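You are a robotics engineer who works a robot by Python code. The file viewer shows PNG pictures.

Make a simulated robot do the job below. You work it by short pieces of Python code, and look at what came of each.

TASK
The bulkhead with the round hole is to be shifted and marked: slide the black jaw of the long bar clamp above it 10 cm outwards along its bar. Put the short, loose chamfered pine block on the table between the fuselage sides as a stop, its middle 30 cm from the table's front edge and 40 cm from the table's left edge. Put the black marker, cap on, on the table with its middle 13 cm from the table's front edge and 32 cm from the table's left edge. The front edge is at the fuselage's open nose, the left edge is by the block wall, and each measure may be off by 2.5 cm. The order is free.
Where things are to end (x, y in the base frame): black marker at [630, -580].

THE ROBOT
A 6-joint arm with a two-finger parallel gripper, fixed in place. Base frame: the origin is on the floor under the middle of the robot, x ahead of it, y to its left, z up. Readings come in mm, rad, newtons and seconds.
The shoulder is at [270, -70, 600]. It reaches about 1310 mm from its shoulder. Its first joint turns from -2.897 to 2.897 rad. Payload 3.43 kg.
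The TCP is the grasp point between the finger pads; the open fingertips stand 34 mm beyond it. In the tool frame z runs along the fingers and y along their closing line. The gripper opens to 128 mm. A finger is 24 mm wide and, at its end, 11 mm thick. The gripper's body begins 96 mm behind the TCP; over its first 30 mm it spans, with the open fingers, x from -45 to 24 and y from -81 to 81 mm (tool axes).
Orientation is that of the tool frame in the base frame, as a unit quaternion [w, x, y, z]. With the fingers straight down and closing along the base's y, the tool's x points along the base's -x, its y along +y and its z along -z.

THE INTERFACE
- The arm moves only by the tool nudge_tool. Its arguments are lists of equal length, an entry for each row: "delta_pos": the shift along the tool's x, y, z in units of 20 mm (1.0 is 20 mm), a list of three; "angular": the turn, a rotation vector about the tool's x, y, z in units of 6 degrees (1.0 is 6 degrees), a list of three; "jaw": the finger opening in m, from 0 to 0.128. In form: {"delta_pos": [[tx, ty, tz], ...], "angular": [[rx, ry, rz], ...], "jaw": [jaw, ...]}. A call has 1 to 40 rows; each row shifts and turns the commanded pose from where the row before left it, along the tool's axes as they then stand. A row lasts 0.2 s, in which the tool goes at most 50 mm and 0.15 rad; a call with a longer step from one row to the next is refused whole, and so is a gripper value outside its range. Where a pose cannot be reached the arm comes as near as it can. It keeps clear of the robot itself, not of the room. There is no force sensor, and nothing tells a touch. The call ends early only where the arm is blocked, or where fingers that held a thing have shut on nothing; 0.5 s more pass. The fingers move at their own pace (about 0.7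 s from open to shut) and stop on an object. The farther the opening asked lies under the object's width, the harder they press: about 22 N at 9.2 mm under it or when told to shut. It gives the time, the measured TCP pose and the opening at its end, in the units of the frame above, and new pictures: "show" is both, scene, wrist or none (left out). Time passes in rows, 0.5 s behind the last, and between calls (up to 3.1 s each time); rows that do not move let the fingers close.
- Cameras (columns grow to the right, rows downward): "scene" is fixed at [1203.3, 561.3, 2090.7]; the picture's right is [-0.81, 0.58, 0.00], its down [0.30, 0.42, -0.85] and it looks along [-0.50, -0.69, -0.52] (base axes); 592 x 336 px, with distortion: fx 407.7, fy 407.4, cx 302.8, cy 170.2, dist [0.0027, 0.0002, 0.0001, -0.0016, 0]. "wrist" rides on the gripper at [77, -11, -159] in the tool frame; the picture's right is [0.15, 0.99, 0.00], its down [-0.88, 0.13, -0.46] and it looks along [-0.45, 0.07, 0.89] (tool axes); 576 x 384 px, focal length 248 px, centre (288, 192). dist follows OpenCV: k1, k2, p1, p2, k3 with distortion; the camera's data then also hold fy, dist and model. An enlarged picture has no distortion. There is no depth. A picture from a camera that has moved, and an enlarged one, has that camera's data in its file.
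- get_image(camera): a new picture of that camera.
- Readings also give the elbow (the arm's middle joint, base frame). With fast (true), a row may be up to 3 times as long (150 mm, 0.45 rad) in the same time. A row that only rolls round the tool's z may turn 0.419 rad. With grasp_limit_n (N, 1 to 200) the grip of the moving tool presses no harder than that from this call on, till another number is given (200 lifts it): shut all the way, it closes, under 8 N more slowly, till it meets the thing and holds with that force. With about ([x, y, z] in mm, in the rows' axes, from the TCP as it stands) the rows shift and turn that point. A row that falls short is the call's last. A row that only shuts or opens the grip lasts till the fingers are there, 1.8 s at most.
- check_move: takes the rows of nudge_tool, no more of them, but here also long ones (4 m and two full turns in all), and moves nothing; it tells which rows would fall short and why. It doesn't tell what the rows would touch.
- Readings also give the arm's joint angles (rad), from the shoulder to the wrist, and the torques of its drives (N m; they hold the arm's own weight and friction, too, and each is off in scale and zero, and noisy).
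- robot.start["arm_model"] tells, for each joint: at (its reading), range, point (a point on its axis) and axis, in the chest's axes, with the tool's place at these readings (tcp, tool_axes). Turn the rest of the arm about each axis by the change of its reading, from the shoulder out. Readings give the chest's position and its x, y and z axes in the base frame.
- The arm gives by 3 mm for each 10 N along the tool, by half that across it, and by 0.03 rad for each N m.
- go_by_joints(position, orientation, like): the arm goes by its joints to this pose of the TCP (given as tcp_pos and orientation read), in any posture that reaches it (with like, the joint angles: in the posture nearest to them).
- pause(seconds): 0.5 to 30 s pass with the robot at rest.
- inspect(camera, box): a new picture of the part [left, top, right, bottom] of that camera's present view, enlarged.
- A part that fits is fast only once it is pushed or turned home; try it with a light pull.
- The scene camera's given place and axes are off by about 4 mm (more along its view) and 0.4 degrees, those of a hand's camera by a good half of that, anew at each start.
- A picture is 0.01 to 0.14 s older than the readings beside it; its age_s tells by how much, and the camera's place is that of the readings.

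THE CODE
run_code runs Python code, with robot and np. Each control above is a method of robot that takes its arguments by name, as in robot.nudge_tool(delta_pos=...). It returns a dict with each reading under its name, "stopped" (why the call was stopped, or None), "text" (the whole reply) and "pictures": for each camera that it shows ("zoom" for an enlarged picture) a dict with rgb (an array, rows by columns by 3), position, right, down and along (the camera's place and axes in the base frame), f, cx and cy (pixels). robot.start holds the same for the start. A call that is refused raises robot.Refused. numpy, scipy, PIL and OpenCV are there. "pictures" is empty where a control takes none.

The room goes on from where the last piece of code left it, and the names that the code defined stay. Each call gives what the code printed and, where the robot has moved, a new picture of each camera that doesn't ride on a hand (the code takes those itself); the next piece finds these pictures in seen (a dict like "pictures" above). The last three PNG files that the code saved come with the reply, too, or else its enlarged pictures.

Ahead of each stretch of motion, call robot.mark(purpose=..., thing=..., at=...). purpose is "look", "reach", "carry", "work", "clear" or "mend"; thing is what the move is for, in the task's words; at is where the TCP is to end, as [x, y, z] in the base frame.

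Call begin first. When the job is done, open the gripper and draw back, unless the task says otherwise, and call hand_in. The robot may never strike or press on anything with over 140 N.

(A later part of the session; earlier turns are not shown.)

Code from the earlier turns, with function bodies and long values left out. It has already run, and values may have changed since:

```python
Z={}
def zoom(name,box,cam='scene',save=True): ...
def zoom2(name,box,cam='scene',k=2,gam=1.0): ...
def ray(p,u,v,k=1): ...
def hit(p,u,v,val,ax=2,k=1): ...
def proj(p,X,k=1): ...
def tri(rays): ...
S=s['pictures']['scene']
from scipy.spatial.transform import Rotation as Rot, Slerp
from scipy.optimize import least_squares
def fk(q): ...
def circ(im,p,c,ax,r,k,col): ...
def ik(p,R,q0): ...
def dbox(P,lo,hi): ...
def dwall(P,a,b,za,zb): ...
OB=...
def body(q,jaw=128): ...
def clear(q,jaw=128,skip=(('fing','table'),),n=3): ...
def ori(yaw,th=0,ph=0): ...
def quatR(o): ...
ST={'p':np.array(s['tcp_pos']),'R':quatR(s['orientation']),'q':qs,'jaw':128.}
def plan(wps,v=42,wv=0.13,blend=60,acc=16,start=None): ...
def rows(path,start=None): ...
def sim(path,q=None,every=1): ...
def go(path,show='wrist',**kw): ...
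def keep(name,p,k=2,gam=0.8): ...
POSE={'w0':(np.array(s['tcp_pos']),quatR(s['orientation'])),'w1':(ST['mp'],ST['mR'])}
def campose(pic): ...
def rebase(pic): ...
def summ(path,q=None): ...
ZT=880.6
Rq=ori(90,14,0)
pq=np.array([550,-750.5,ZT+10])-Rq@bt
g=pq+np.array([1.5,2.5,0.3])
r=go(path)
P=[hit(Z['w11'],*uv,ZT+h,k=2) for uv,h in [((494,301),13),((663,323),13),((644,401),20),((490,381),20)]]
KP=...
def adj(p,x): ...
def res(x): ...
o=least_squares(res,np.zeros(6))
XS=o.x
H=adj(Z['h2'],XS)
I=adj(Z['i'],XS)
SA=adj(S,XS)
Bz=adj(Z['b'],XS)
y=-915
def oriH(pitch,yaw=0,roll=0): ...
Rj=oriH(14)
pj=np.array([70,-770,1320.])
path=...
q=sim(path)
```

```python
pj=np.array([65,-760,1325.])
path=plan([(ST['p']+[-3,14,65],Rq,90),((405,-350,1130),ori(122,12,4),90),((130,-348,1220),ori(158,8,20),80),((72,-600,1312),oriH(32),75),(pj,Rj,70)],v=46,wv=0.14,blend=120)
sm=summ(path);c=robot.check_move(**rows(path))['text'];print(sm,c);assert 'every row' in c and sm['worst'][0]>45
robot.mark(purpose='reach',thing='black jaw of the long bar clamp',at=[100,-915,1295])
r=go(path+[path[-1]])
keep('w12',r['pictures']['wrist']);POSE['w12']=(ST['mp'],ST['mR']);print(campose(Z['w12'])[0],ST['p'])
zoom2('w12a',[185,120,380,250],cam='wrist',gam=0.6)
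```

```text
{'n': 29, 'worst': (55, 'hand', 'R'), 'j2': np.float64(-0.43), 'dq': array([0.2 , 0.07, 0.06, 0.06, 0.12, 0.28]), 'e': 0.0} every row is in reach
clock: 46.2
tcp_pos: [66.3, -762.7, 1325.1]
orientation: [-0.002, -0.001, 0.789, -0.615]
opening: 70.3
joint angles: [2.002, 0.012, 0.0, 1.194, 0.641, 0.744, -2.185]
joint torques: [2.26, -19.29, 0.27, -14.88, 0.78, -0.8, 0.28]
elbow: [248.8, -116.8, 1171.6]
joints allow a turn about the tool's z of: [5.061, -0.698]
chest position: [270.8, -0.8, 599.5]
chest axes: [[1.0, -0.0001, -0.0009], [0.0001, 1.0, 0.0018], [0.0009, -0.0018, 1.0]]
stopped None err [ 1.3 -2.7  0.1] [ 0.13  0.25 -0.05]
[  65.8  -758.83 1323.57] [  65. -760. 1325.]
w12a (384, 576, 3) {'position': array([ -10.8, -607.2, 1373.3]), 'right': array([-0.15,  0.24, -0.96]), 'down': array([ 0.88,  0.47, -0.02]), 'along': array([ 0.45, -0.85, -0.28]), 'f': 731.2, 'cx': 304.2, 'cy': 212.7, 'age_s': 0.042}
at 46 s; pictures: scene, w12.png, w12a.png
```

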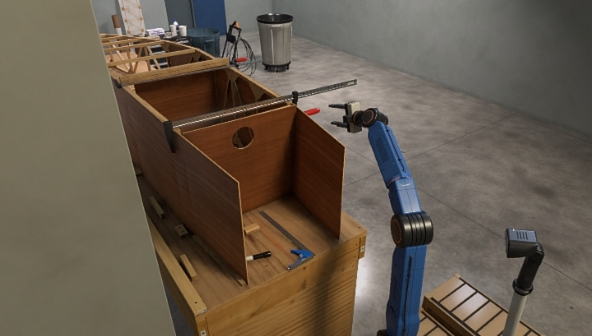

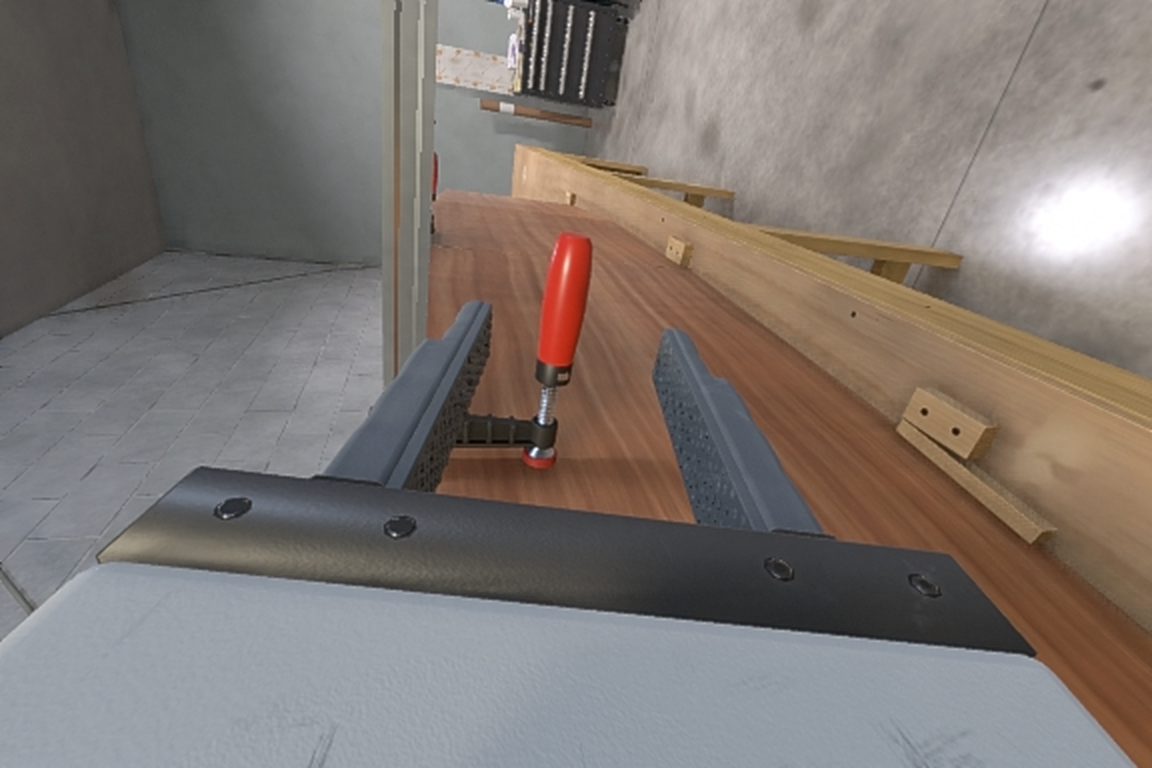

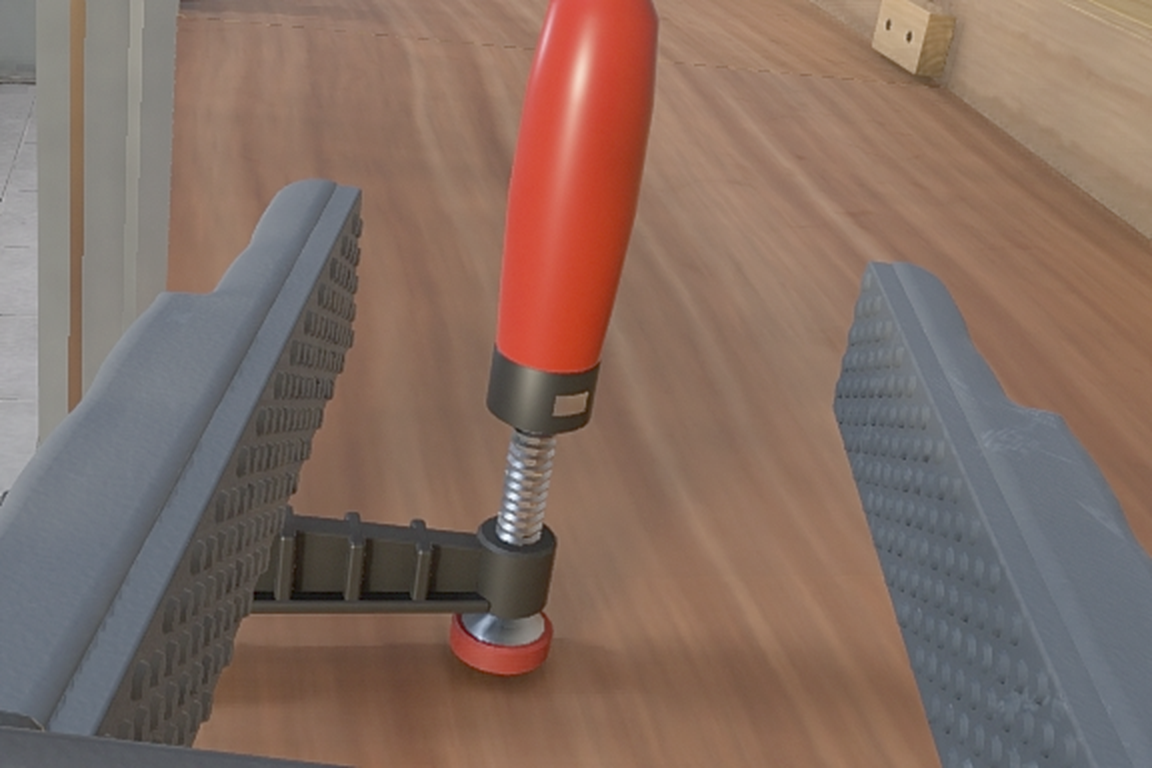

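```python
A=Z['w12a'];W=Z['w12']
e1=tri([ray(W,576,235,2),ray(H,927,553,2)]);print('handle end',e1)
# red/black boundary, top silhouette
e2=tri([ray(A,497,347,2),ray(H,645,577,2)]);print('ferrule top',e2)
for y in (e1[0][1],e2[0][1]):
    print(y)
    for n,uv in dict(ferr=(548,357),ferr_end=(537,410),boss_out=(519,537),boss_in=(512,597),pad_out=(502,628),pad_in=(500,652),hwide_t=(527,90),hwide_b=(652,105),boss_bot=(556,545)).items():
        print('  ',n,hit(A,*uv,y,1,2))
    print('  arm',[hit(A,*uv,y+8,1,2) for uv in [(288,535),(283,598),(356,540),(350,600),(424,547),(420,600),(260,612),(470,612)]])
    print('  bar',[hit(W,*uv,y+4,1,2) for uv in [(382,0),(384,385),(437,0),(427,338)]])
zoom2('s12',[280,70,400,138],gam=0.7)
S12=adj(Z['s12'],XS);pc,Rc=campose(W)
for L in ([9,35,34],[-9,35,34],[9,-40,34],[-9,-40,34]): print(L,proj(S12,pc+Rc@np.array(L),2))
```

```text
handle end (array([  45.85, -915.88, 1288.92]), [1.5491954585944974, 1.5491954585949668])
ferrule top (array([ 132.19, -917.39, 1302.89]), [2.0029455613907134, 2.0029455613902623])
-915.8799713602766
   ferr [ 134.41 -915.88 1288.52]
   ferr_end [ 148.79 -915.88 1289.35]
   boss_out [ 185.41 -915.88 1289.27]
   boss_in [ 203.92 -915.88 1288.83]
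   pad_out [ 213.77 -915.88 1290.32]
   pad_in [ 221.59 -915.88 1289.93]
   hwide_t [  70.46 -915.88 1301.86]
   hwide_b [  71.41 -915.88 1273.07]
   boss_bot [ 187.88 -915.88 1279.18]
  arm [array([ 179.6 , -907.88, 1347.77]), array([ 197.68, -907.88, 1348.05]), array([ 181.06, -907.88, 1331.63]), array([ 198.55, -907.88, 1331.85]), array([ 183.15, -907.88, 1314.94]), array([ 198.86, -907.88, 1314.48]), array([ 201.7 , -907.88, 1353.34]), array([ 202.78, -907.88, 1301.38])]
  bar [array([ -51.79, -911.88, 1398.67]), array([ 153.86, -911.88, 1402.6 ]), array([ -56.59, -911.88, 1373.89]), array([ 119.23, -911.88, 1376.12])]
-917.3912893288973
   ferr [ 135.13 -917.39 1288.1 ]
   ferr_end [ 149.57 -917.39 1288.94]
   boss_out [ 186.37 -917.39 1288.86]
   boss_in [ 204.97 -917.39 1288.41]
   pad_out [ 214.87 -917.39 1289.91]
   pad_in [ 222.73 -917.39 1289.52]
   hwide_t [  70.86 -917.39 1301.51]
   hwide_b [  71.82 -917.39 1272.58]
   boss_bot [ 188.85 -917.39 1278.72]
  arm [array([ 180.55, -909.39, 1347.64]), array([ 198.73, -909.39, 1347.93]), array([ 182.03, -909.39, 1331.42]), array([ 199.61, -909.39, 1331.64]), array([ 184.13, -909.39, 1314.65]), array([ 199.92, -909.39, 1314.19]), array([ 202.77, -909.39, 1353.24]), array([ 203.85, -909.39, 1301.01])]
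  bar [array([ -51.99, -913.39, 1398.8 ]), array([ 154.67, -913.39, 1402.75]), array([ -56.82, -913.39, 1373.89]), array([ 119.87, -913.39, 1376.14])]
s12 (335, 592, 3) {'position': array([1203.3,  561.3, 2090.7]), 'right': array([-0.81,  0.58,  0.  ]), 'down': array([ 0.3 ,  0.42, -0.85]), 'along': array([-0.5 , -0.69, -0.52]), 'f': 2002.3, 'cx': 112.8, 'cy': 492.7, 'age_s': 0.043}
[9, 35, 34] [536.49 507.17]
[-9, 35, 34] [507.27 516.53]
[9, -40, 34] [517.87 353.51]
[-9, -40, 34] [488.17 362.27]
at 46 s; pictures: s12.png
```

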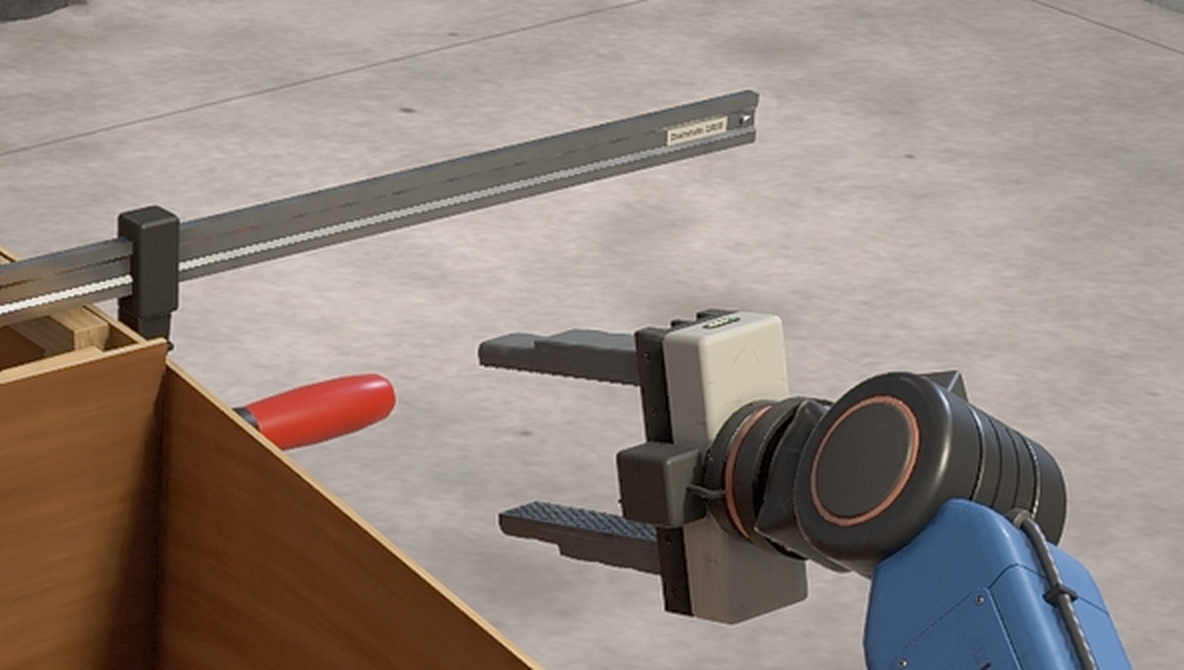

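```python
hc=np.array([98,-916.5,1288.2]);gj=hc-8*Rj[:,2]+np.array([-0.5,0,0.8])
path=plan([(gj-60*Rj[:,2],Rj,60),(gj,Rj,56)],v=34,acc=13,blend=50)
print(summ(path))
robot.mark(purpose='reach',thing='black jaw of the long bar clamp',at=gj.round(0).tolist())
r=go(path+[path[-1]])
keep('w13',r['pictures']['wrist']);POSE['w13']=(ST['mp'],ST['mR']);print(campose(Z['w13'])[0],ST['p'])
zoom2('s13',[280,70,400,138],gam=0.7)
```

```text
{'n': 7, 'worst': (31, 'fing', 'bar'), 'j2': np.float64(0.02), 'dq': array([0.04, 0.05, 0.05, 0.05, 0.03, 0.04]), 'e': 0.0}
clock: 48.1
tcp_pos: [97.7, -909.8, 1291.8]
orientation: [-0.001, 0.0, 0.787, -0.616]
opening: 57.9
joint angles: [1.855, 0.23, 0.0, 0.993, 0.463, 0.649, -2.019]
joint torques: [1.75, -30.69, -1.45, -14.19, 0.62, -0.84, 0.2]
elbow: [222.8, -237.5, 1146.3]
joints allow a turn about the tool's z of: [4.887, -0.873]
chest position: [270.8, -1.1, 599.6]
chest axes: [[1.0, 0.0, -0.0009], [0.0, 1.0, 0.0024], [0.0009, -0.0024, 1.0]]
stopped None err [ 0.2  -1.06  0.86] [-0.1   0.09 -0.07]
[  97.54 -908.31 1290.83] [  97.5  -908.74 1290.94]
s13 (335, 592, 3) {'position': array([1203.3,  561.3, 2090.7]), 'right': array([-0.81,  0.58,  0.  ]), 'down': array([ 0.3 ,  0.42, -0.85]), 'along': array([-0.5 , -0.69, -0.52]), 'f': 2002.3, 'cx': 112.8, 'cy': 492.7, 'age_s': 0.016}
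at 48 s; pictures: scene, w13.png, s13.png
```

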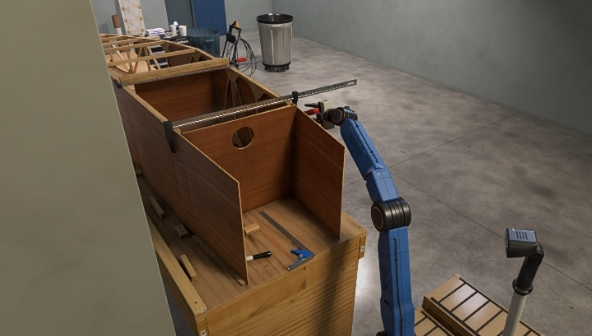

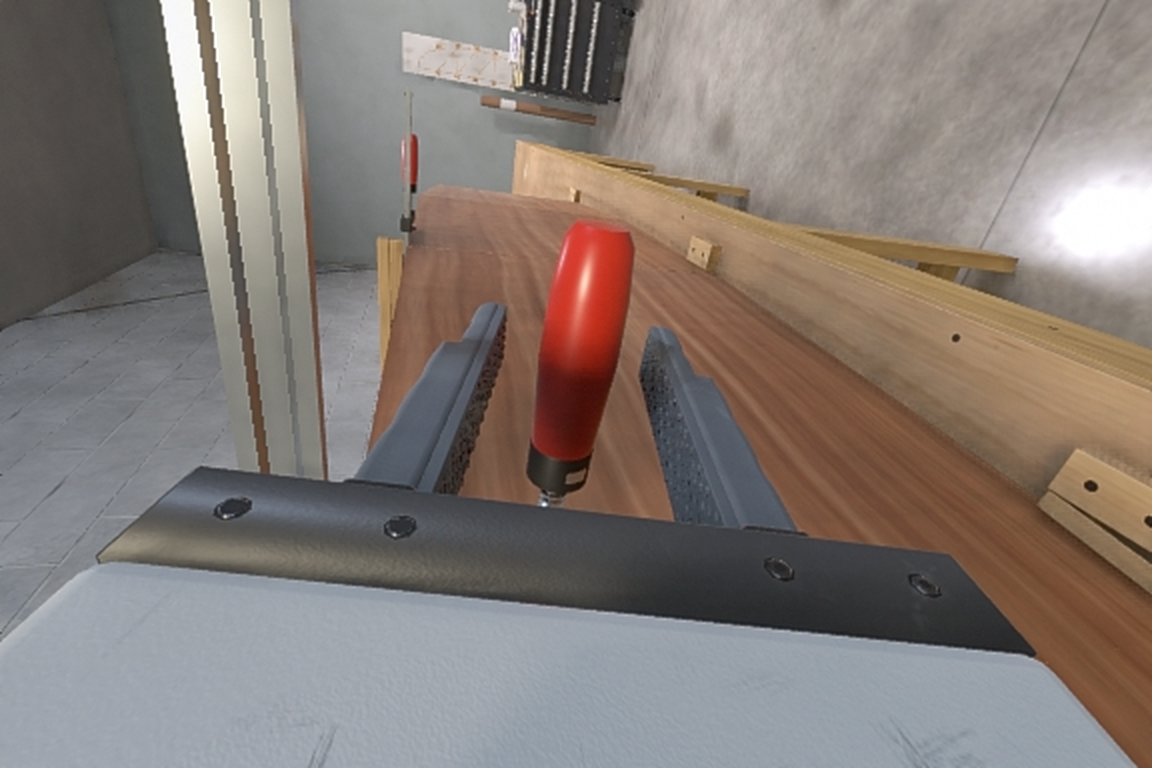

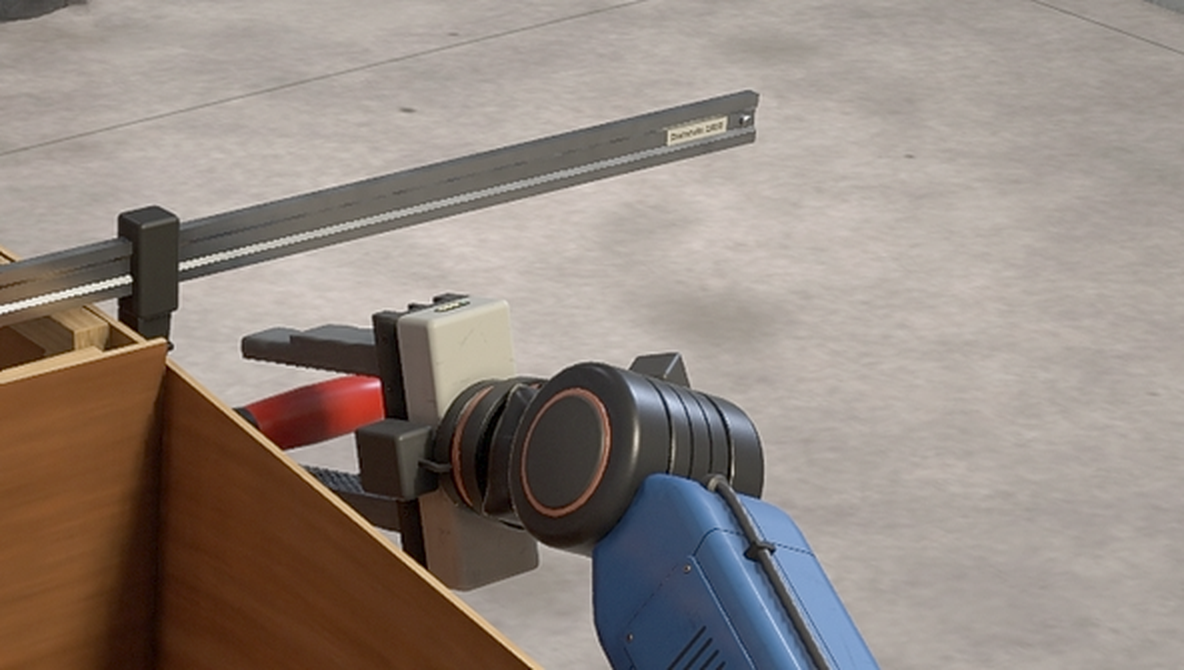

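```python
W13=Z['w13'];pc,Rc=campose(W13)
f=tri([ray(Z['w12a'],548,357,2),ray(W13,561,447,2)]);print('ferrule',f,Rc.T@(f[0]-pc))
e=tri([ray(Z['w12'],576,235,2),ray(W13,602,226,2)]);print('end',e,Rc.T@(e[0]-pc))
def nrm(p,a,b,k=2):
    n=np.cross(ray(p,*a,k)[1],ray(p,*b,k)[1]);return n/np.linalg.norm(n)
N=np.array([nrm(Z['w12'],(382,0),(384,385)),nrm(Z['w12'],(437,0),(427,338)),nrm(W13,(160,0),(237,468)),nrm(W13,(297,0),(328,478)),nrm(S12,(0,262),(750,91))])
d=np.linalg.svd(N)[2][-1];d*=-np.sign(d[0]);print('bar dir',d.round(4).tolist())
assert abs(d[1])<0.04 and abs((Rc.T@(f[0]-pc))[1])<2
BD=d
robot.mark(purpose='work',thing='black jaw of the long bar clamp',at=(gj+101*BD).round(0).tolist())
path=[(gj,Rj,10),(gj,Rj,10)]+plan([(gj+20*BD,Rj,10)],v=8,acc=5,start=(gj,Rj,10))
r=go(path)
keep('w14',r['pictures']['wrist']);print(campose(Z['w14'])[0],ST['p'])
zoom2('s14',[280,70,400,138],gam=0.7)
```

```text
ferrule (array([ 135.36, -917.8 , 1288.49]), [0.48909231593690183, 0.48909231593704033]) [-37.85  -0.19   9.64]
end (array([  49.  , -930.41, 1283.32]), [0.0072326830340306, 0.007232683033941682]) [48.44  2.3  23.44]
bar dir [-0.9998, 0.0002, -0.0192]
clock: 50.5
tcp_pos: [79.7, -910.4, 1291.7]
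orientation: [-0.002, -0.002, 0.789, -0.614]
opening: 28.3
joint angles: [1.885, 0.244, 0.0, 0.972, 0.501, 0.675, -2.058]
joint torques: [7.39, -32.33, -0.33, -14.71, -0.07, -1.08, 0.18]
elbow: [212.7, -244.0, 1147.9]
joints allow a turn about the tool's z of: [5.061, -0.873]
chest position: [271.0, -1.3, 599.5]
chest axes: [[1.0, 0.0, -0.0012], [0.0, 1.0, 0.0027], [0.0012, -0.0027, 1.0]]
stopped None err [ 2.2  -1.67  1.15] [0.22 0.32 0.04]
[  78.67 -909.19 1290.22] [  77.5  -908.73 1290.55]
s14 (335, 592, 3) {'position': array([1203.3,  561.3, 2090.7]), 'right': array([-0.81,  0.58,  0.  ]), 'down': array([ 0.3 ,  0.42, -0.85]), 'along': array([-0.5 , -0.69, -0.52]), 'f': 2002.3, 'cx': 112.8, 'cy': 492.7, 'age_s': 0.037}
at 51 s; pictures: scene, w14.png, s14.png
```

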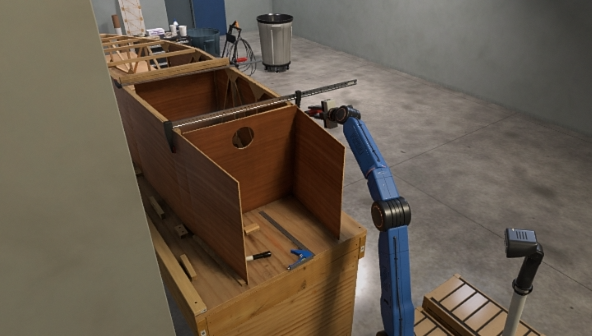

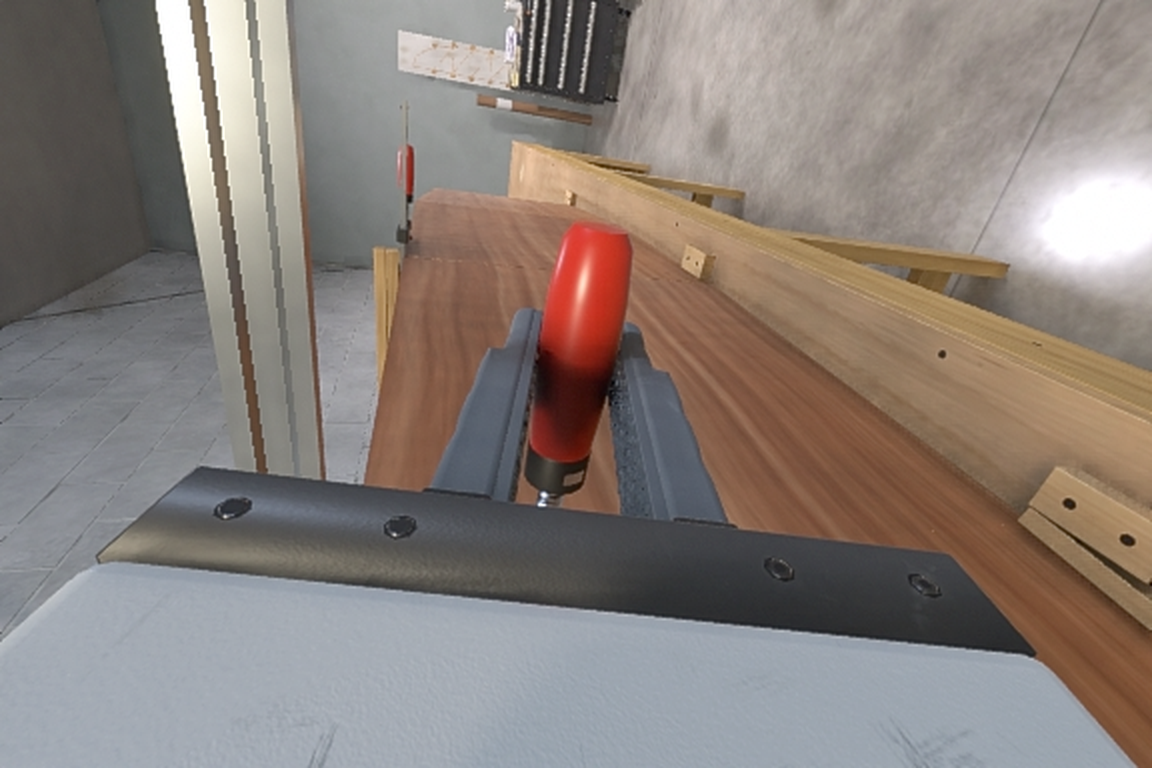

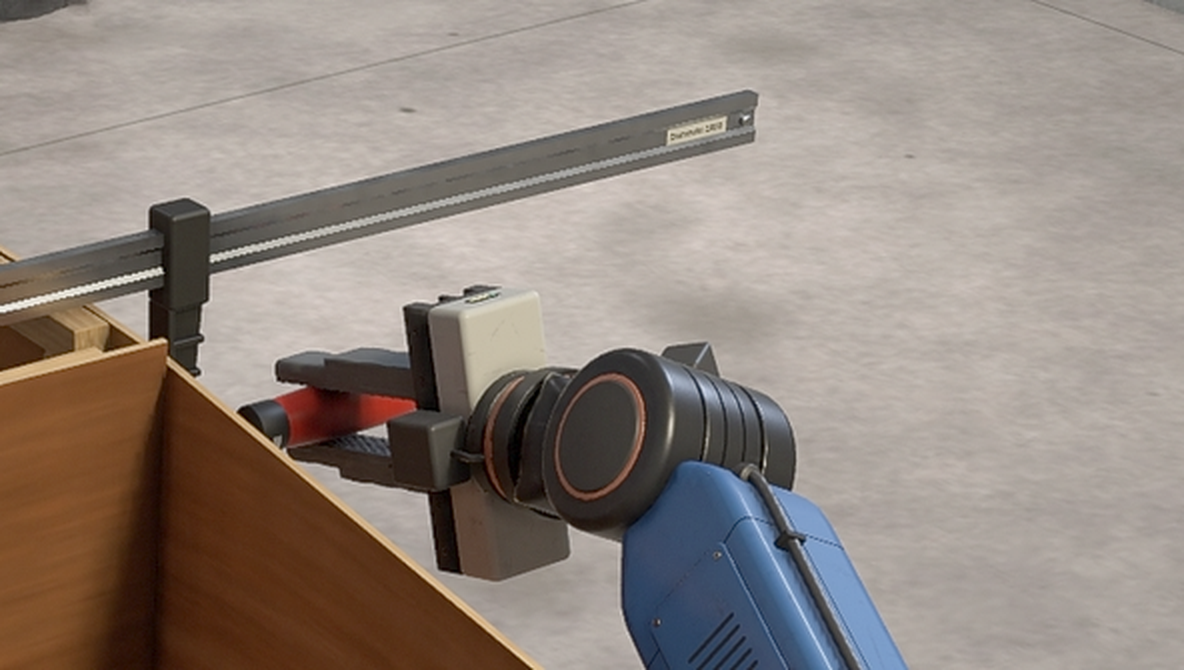

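```python
x0=hit(S12,148,213,-918,1,2);x1=hit(S12,179,205,-918,1,2);print(x0,x1,x1-x0)
g2=gj+101.5*BD+np.array([0,-1,0.8])
path=plan([(g2,Rj,10)],v=15,acc=6)
r=go(path)
keep('w15',r['pictures']['wrist']);print(campose(Z['w15'])[0],ST['p'])
zoom2('s15',[280,70,400,138],gam=0.7)
```

```text
[ 188.63 -918.   1416.82] [ 170.87 -918.   1416.92] [-17.76  -0.     0.1 ]
clock: 52.5
tcp_pos: [-0.7, -912.3, 1289.3]
orientation: [0.0, -0.003, 0.789, -0.614]
opening: 28.3
joint angles: [2.0, 0.312, 0.0, 0.878, 0.635, 0.754, -2.178]
joint torques: [6.38, -35.71, -1.01, -17.28, 0.32, -2.52, -0.02]
elbow: [178.4, -268.1, 1130.1]
joints allow a turn about the tool's z of: [5.061, -0.698]
chest position: [270.9, -1.3, 599.5]
chest axes: [[1.0, 0.0001, -0.001], [-0.0001, 1.0, 0.0027], [0.001, -0.0027, 1.0]]
stopped None err [ 3.28 -2.59 -0.49] [0.22 0.21 0.27]
[   0.28 -910.71 1288.37] [  -3.98 -909.71 1289.79]
s15 (335, 592, 3) {'position': array([1203.3,  561.3, 2090.7]), 'right': array([-0.81,  0.58,  0.  ]), 'down': array([ 0.3 ,  0.42, -0.85]), 'along': array([-0.5 , -0.69, -0.52]), 'f': 2002.3, 'cx': 112.8, 'cy': 492.7, 'age_s': 0.04}
at 52 s; pictures: scene, w15.png, s15.png
```

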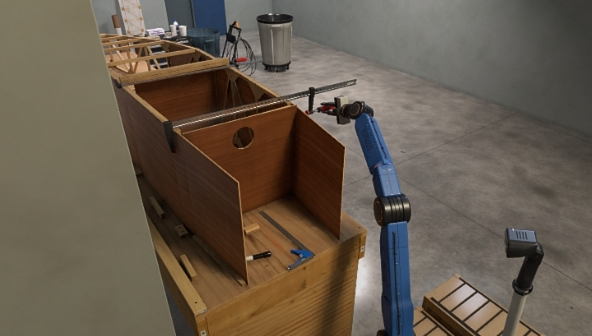

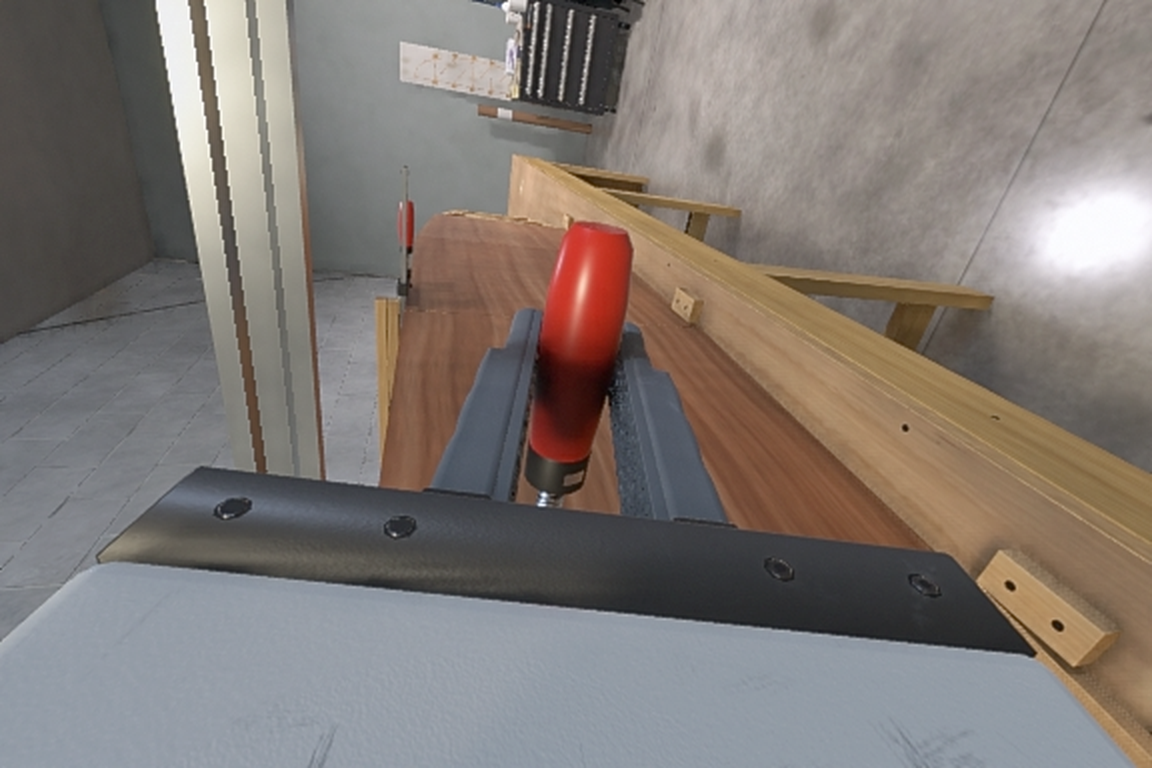

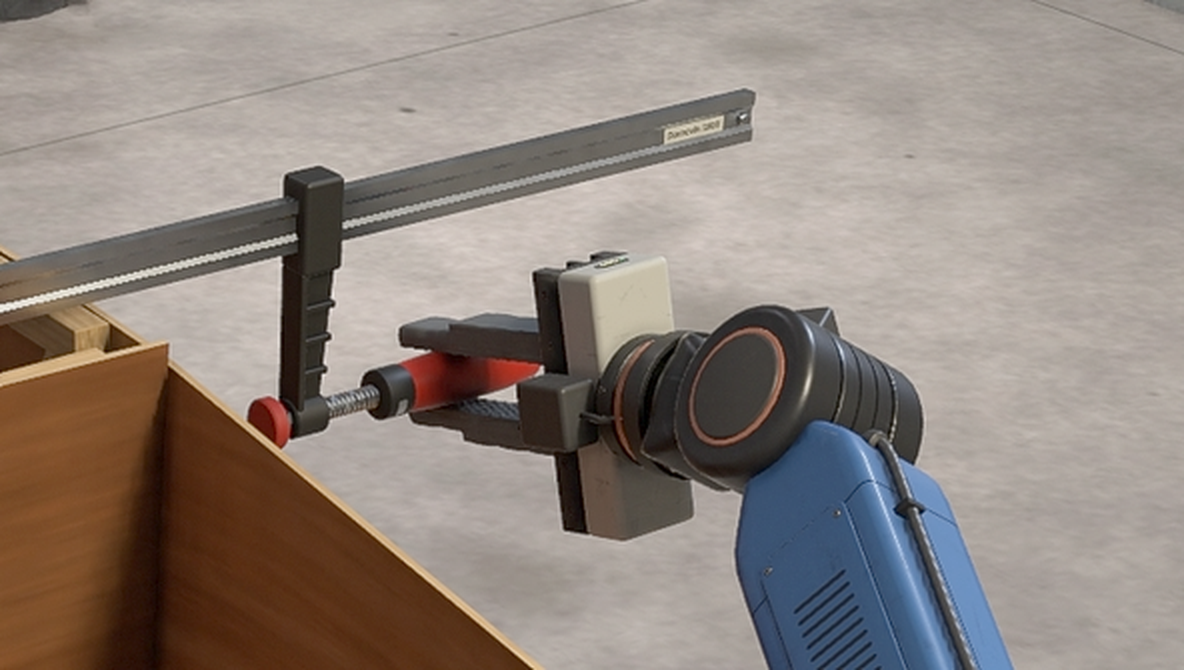

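```python
back=g2-150*Rj[:,2]
robot.mark(purpose='clear',thing='black jaw of the long bar clamp',at=back.round(0).tolist())
r=go([(g2,Rj,34),(g2,Rj,58),(g2,Rj,58)])
keep('w16',r['pictures']['wrist'])
zoom2('s16',[280,70,400,138],gam=0.7)
```

```text
clock: 53.8
tcp_pos: [-4.2, -912.9, 1291.0]
orientation: [-0.002, 0.0, 0.789, -0.615]
opening: 58.4
joint angles: [2.004, 0.316, 0.0, 0.869, 0.628, 0.757, -2.171]
joint torques: [-0.46, -33.86, -1.74, -14.45, 0.79, -0.66, 0.28]
elbow: [178.8, -271.2, 1130.0]
joints allow a turn about the tool's z of: [5.061, -0.698]
chest position: [270.7, -1.2, 599.6]
chest axes: [[1.0, 0.0, -0.0008], [0.0, 1.0, 0.0025], [0.0008, -0.0025, 1.0]]
stopped None err [-0.22 -3.19  1.21] [ 0.13  0.18 -0.14]
s16 (335, 592, 3) {'position': array([1203.3,  561.3, 2090.7]), 'right': array([-0.81,  0.58,  0.  ]), 'down': array([ 0.3 ,  0.42, -0.85]), 'along': array([-0.5 , -0.69, -0.52]), 'f': 2002.3, 'cx': 112.8, 'cy': 492.7, 'age_s': 0.026}
at 54 s; pictures: scene, w16.png, s16.png
```

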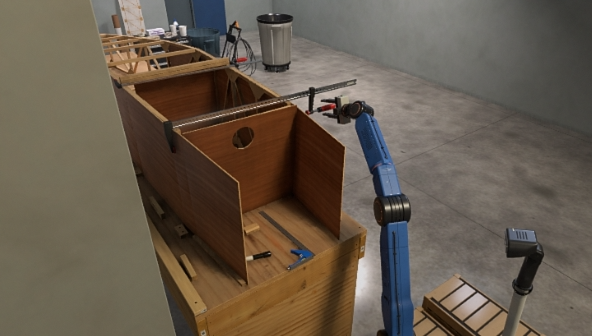

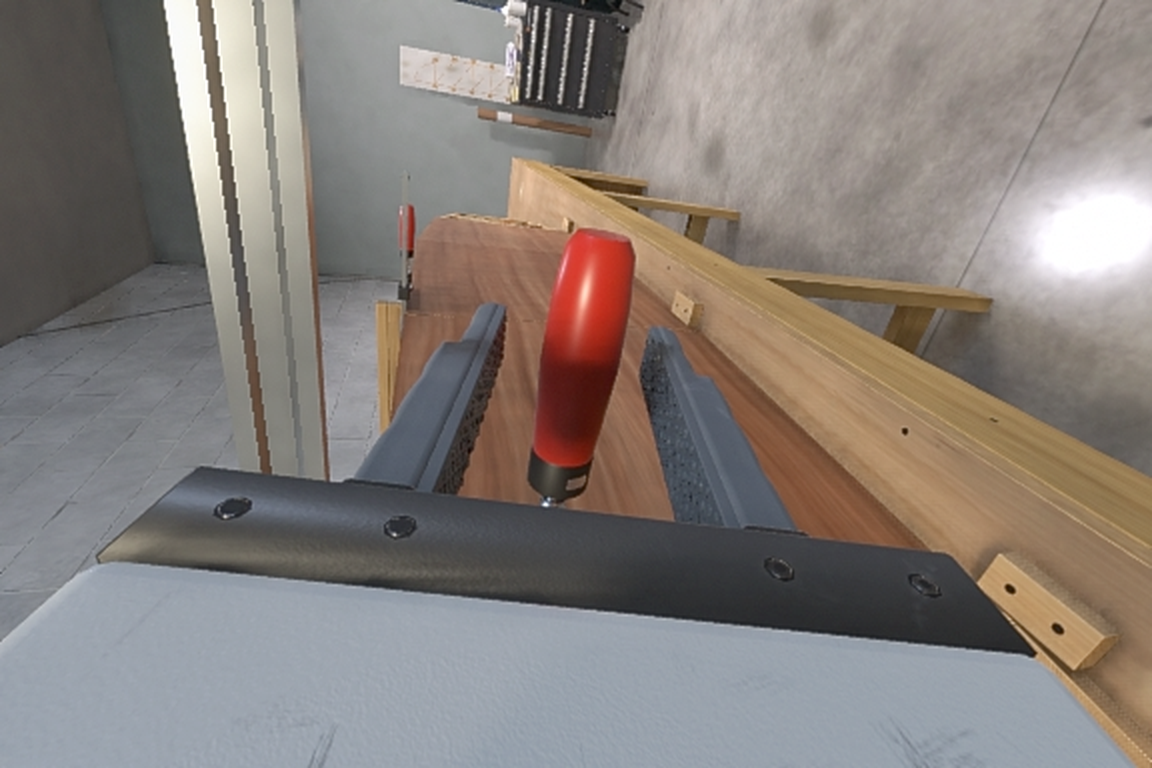

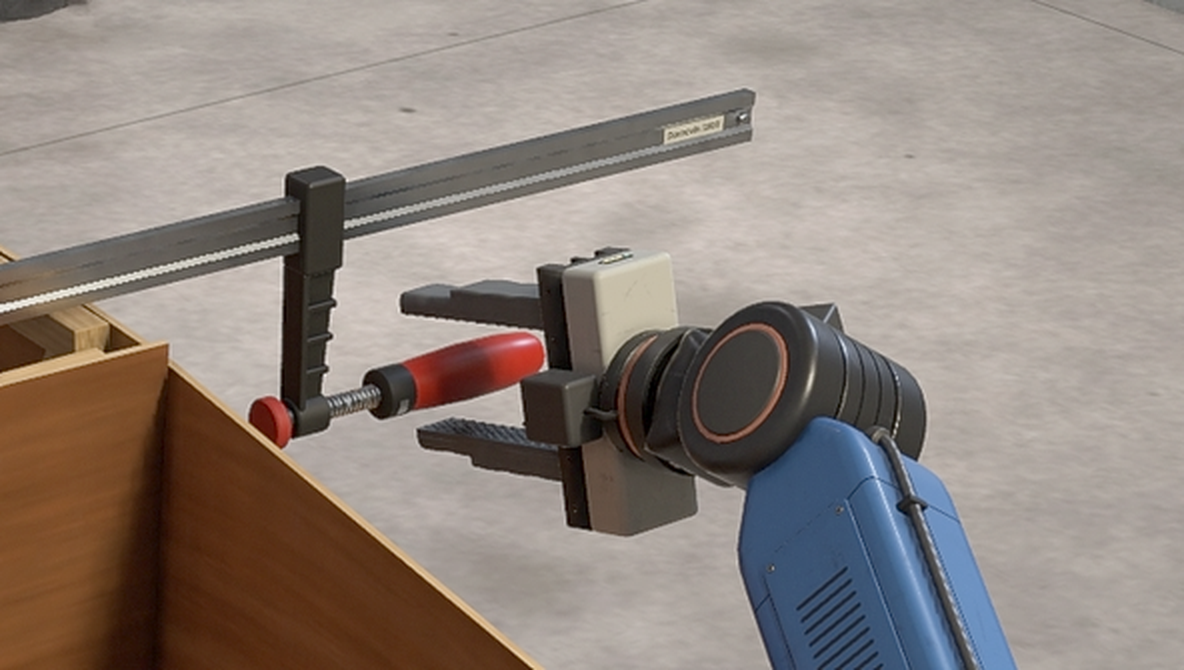

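```python
path=plan([(g2-75*Rj[:,2],Rj,58),(back,Rj,90)],v=38)
print(summ(path))
r=go(path,show='none')
zoom2('s17',[280,70,400,138],gam=0.7)
zoom2('s18',[215,205,335,273],gam=0.7)
zoom2('s19',[130,110,390,320],gam=0.8)
print('jaw travel',hit(S12,315,173,-919,1,2)-x0)
S18=adj(Z['s18'],XS);print('targets in s18',proj(S18,[550,-750,ZT+20],2),proj(S18,[630,-580,ZT+12],2))
```

```text
{'n': 6, 'worst': (34, 'fing', 'bar'), 'j2': np.float64(0.08), 'dq': array([0.03, 0.06, 0.06, 0.03, 0.02, 0.03]), 'e': 0.0}
clock: 56.1
tcp_pos: [-5.4, -764.9, 1325.4]
orientation: [0.0, -0.001, 0.787, -0.617]
opening: 90.6
joint angles: [2.122, 0.082, 0.0, 1.112, 0.768, 0.822, -2.299]
joint torques: [-0.35, -23.62, -0.84, -15.09, 0.98, -0.6, 0.09]
elbow: [222.9, -149.8, 1167.0]
joints allow a turn about the tool's z of: [5.236, -0.698]
chest position: [270.8, -0.8, 599.6]
chest axes: [[1.0, 0.0, -0.0008], [0.0, 1.0, 0.0019], [0.0008, -0.0019, 1.0]]
stopped None err [-1.42 -0.73 -0.68] [-0.19  0.07  0.09]
s17 (335, 592, 3) {'position': array([1203.3,  561.3, 2090.7]), 'right': array([-0.81,  0.58,  0.  ]), 'down': array([ 0.3 ,  0.42, -0.85]), 'along': array([-0.5 , -0.69, -0.52]), 'f': 2002.3, 'cx': 112.8, 'cy': 492.7, 'age_s': 0.03}
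s18 (335, 592, 3) {'position': array([1203.3,  561.3, 2090.7]), 'right': array([-0.81,  0.58,  0.  ]), 'down': array([ 0.3 ,  0.42, -0.85]), 'along': array([-0.5 , -0.69, -0.52]), 'f': 2002.3, 'cx': 432.2, 'cy': -170.9, 'age_s': 0.03}
s19 (335, 592, 3) {'position': array([1203.3,  561.3, 2090.7]), 'right': array([-0.81,  0.58,  0.  ]), 'down': array([ 0.3 ,  0.42, -0.85]), 'along': array([-0.5 , -0.69, -0.52]), 'f': 649.2, 'cx': 363.5, 'cy': 95.9, 'age_s': 0.03}
jaw travel [-98.45  -1.    -1.47]
targets in s18 [359.8  218.38] [394.41 512.77]
at 56 s; pictures: scene, s17.png, s18.png, s19.png
```

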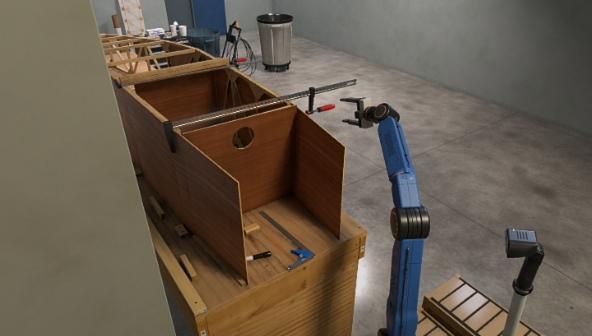

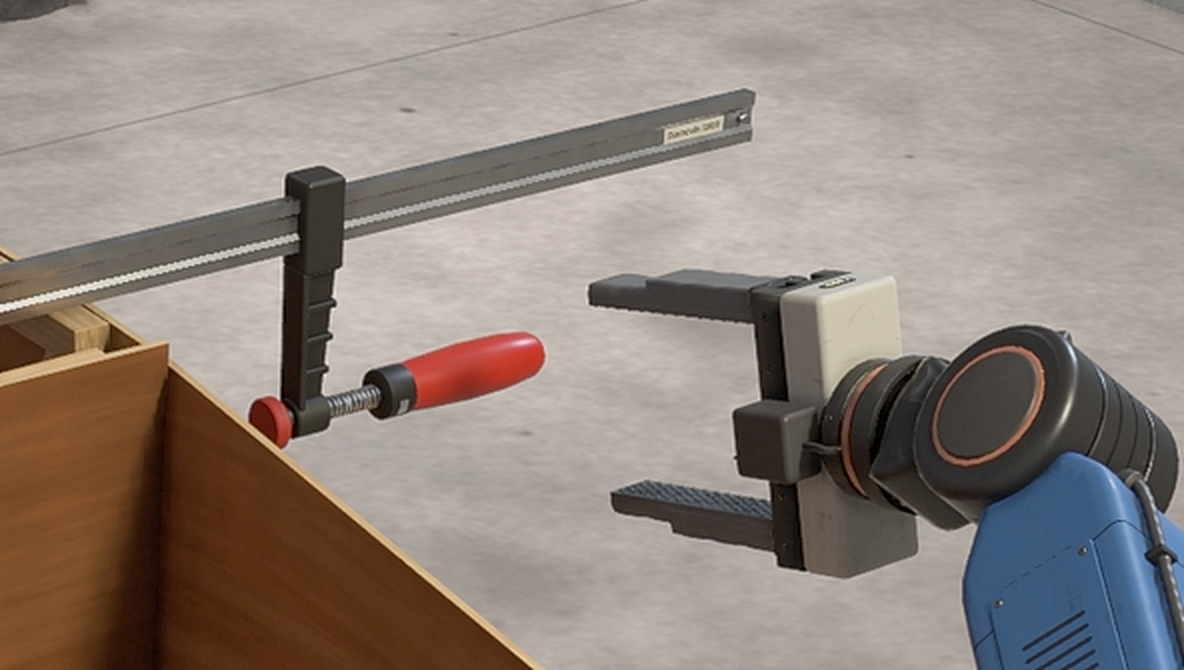

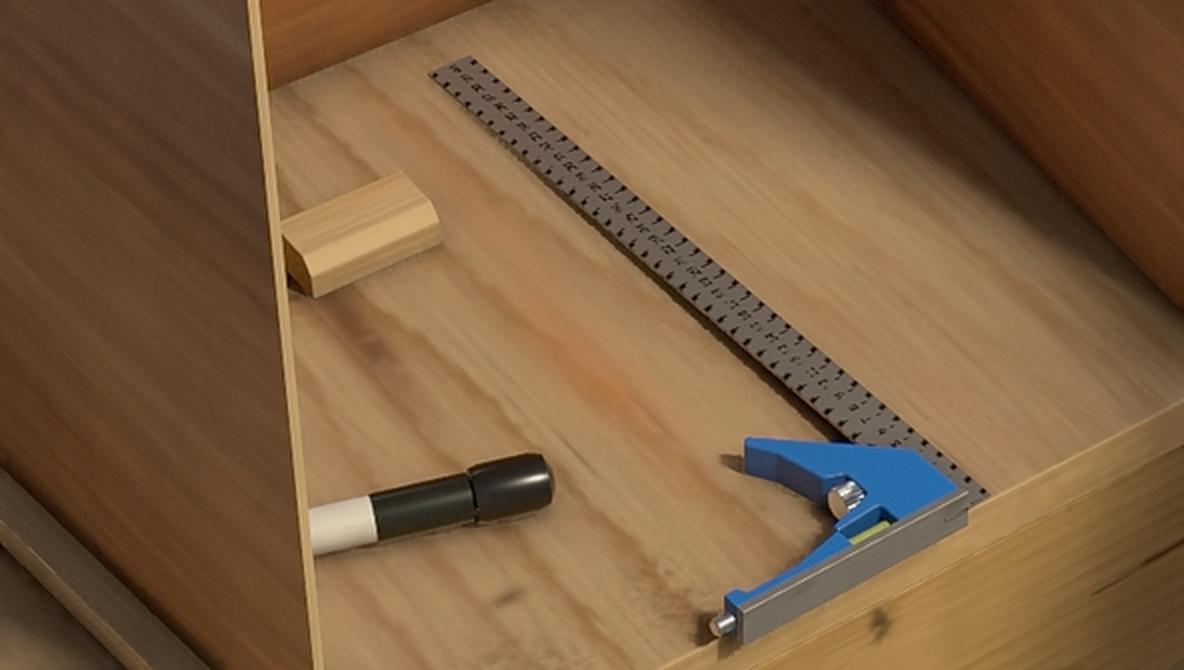

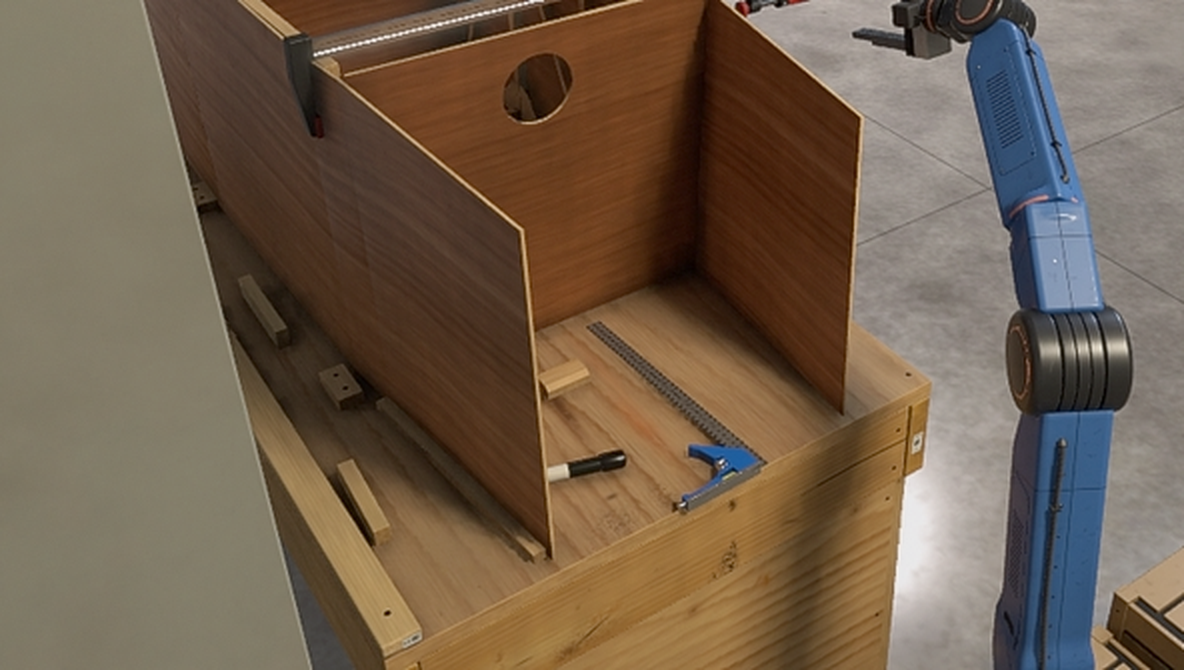

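Request:
hand_in()

```text
Handed in.
```

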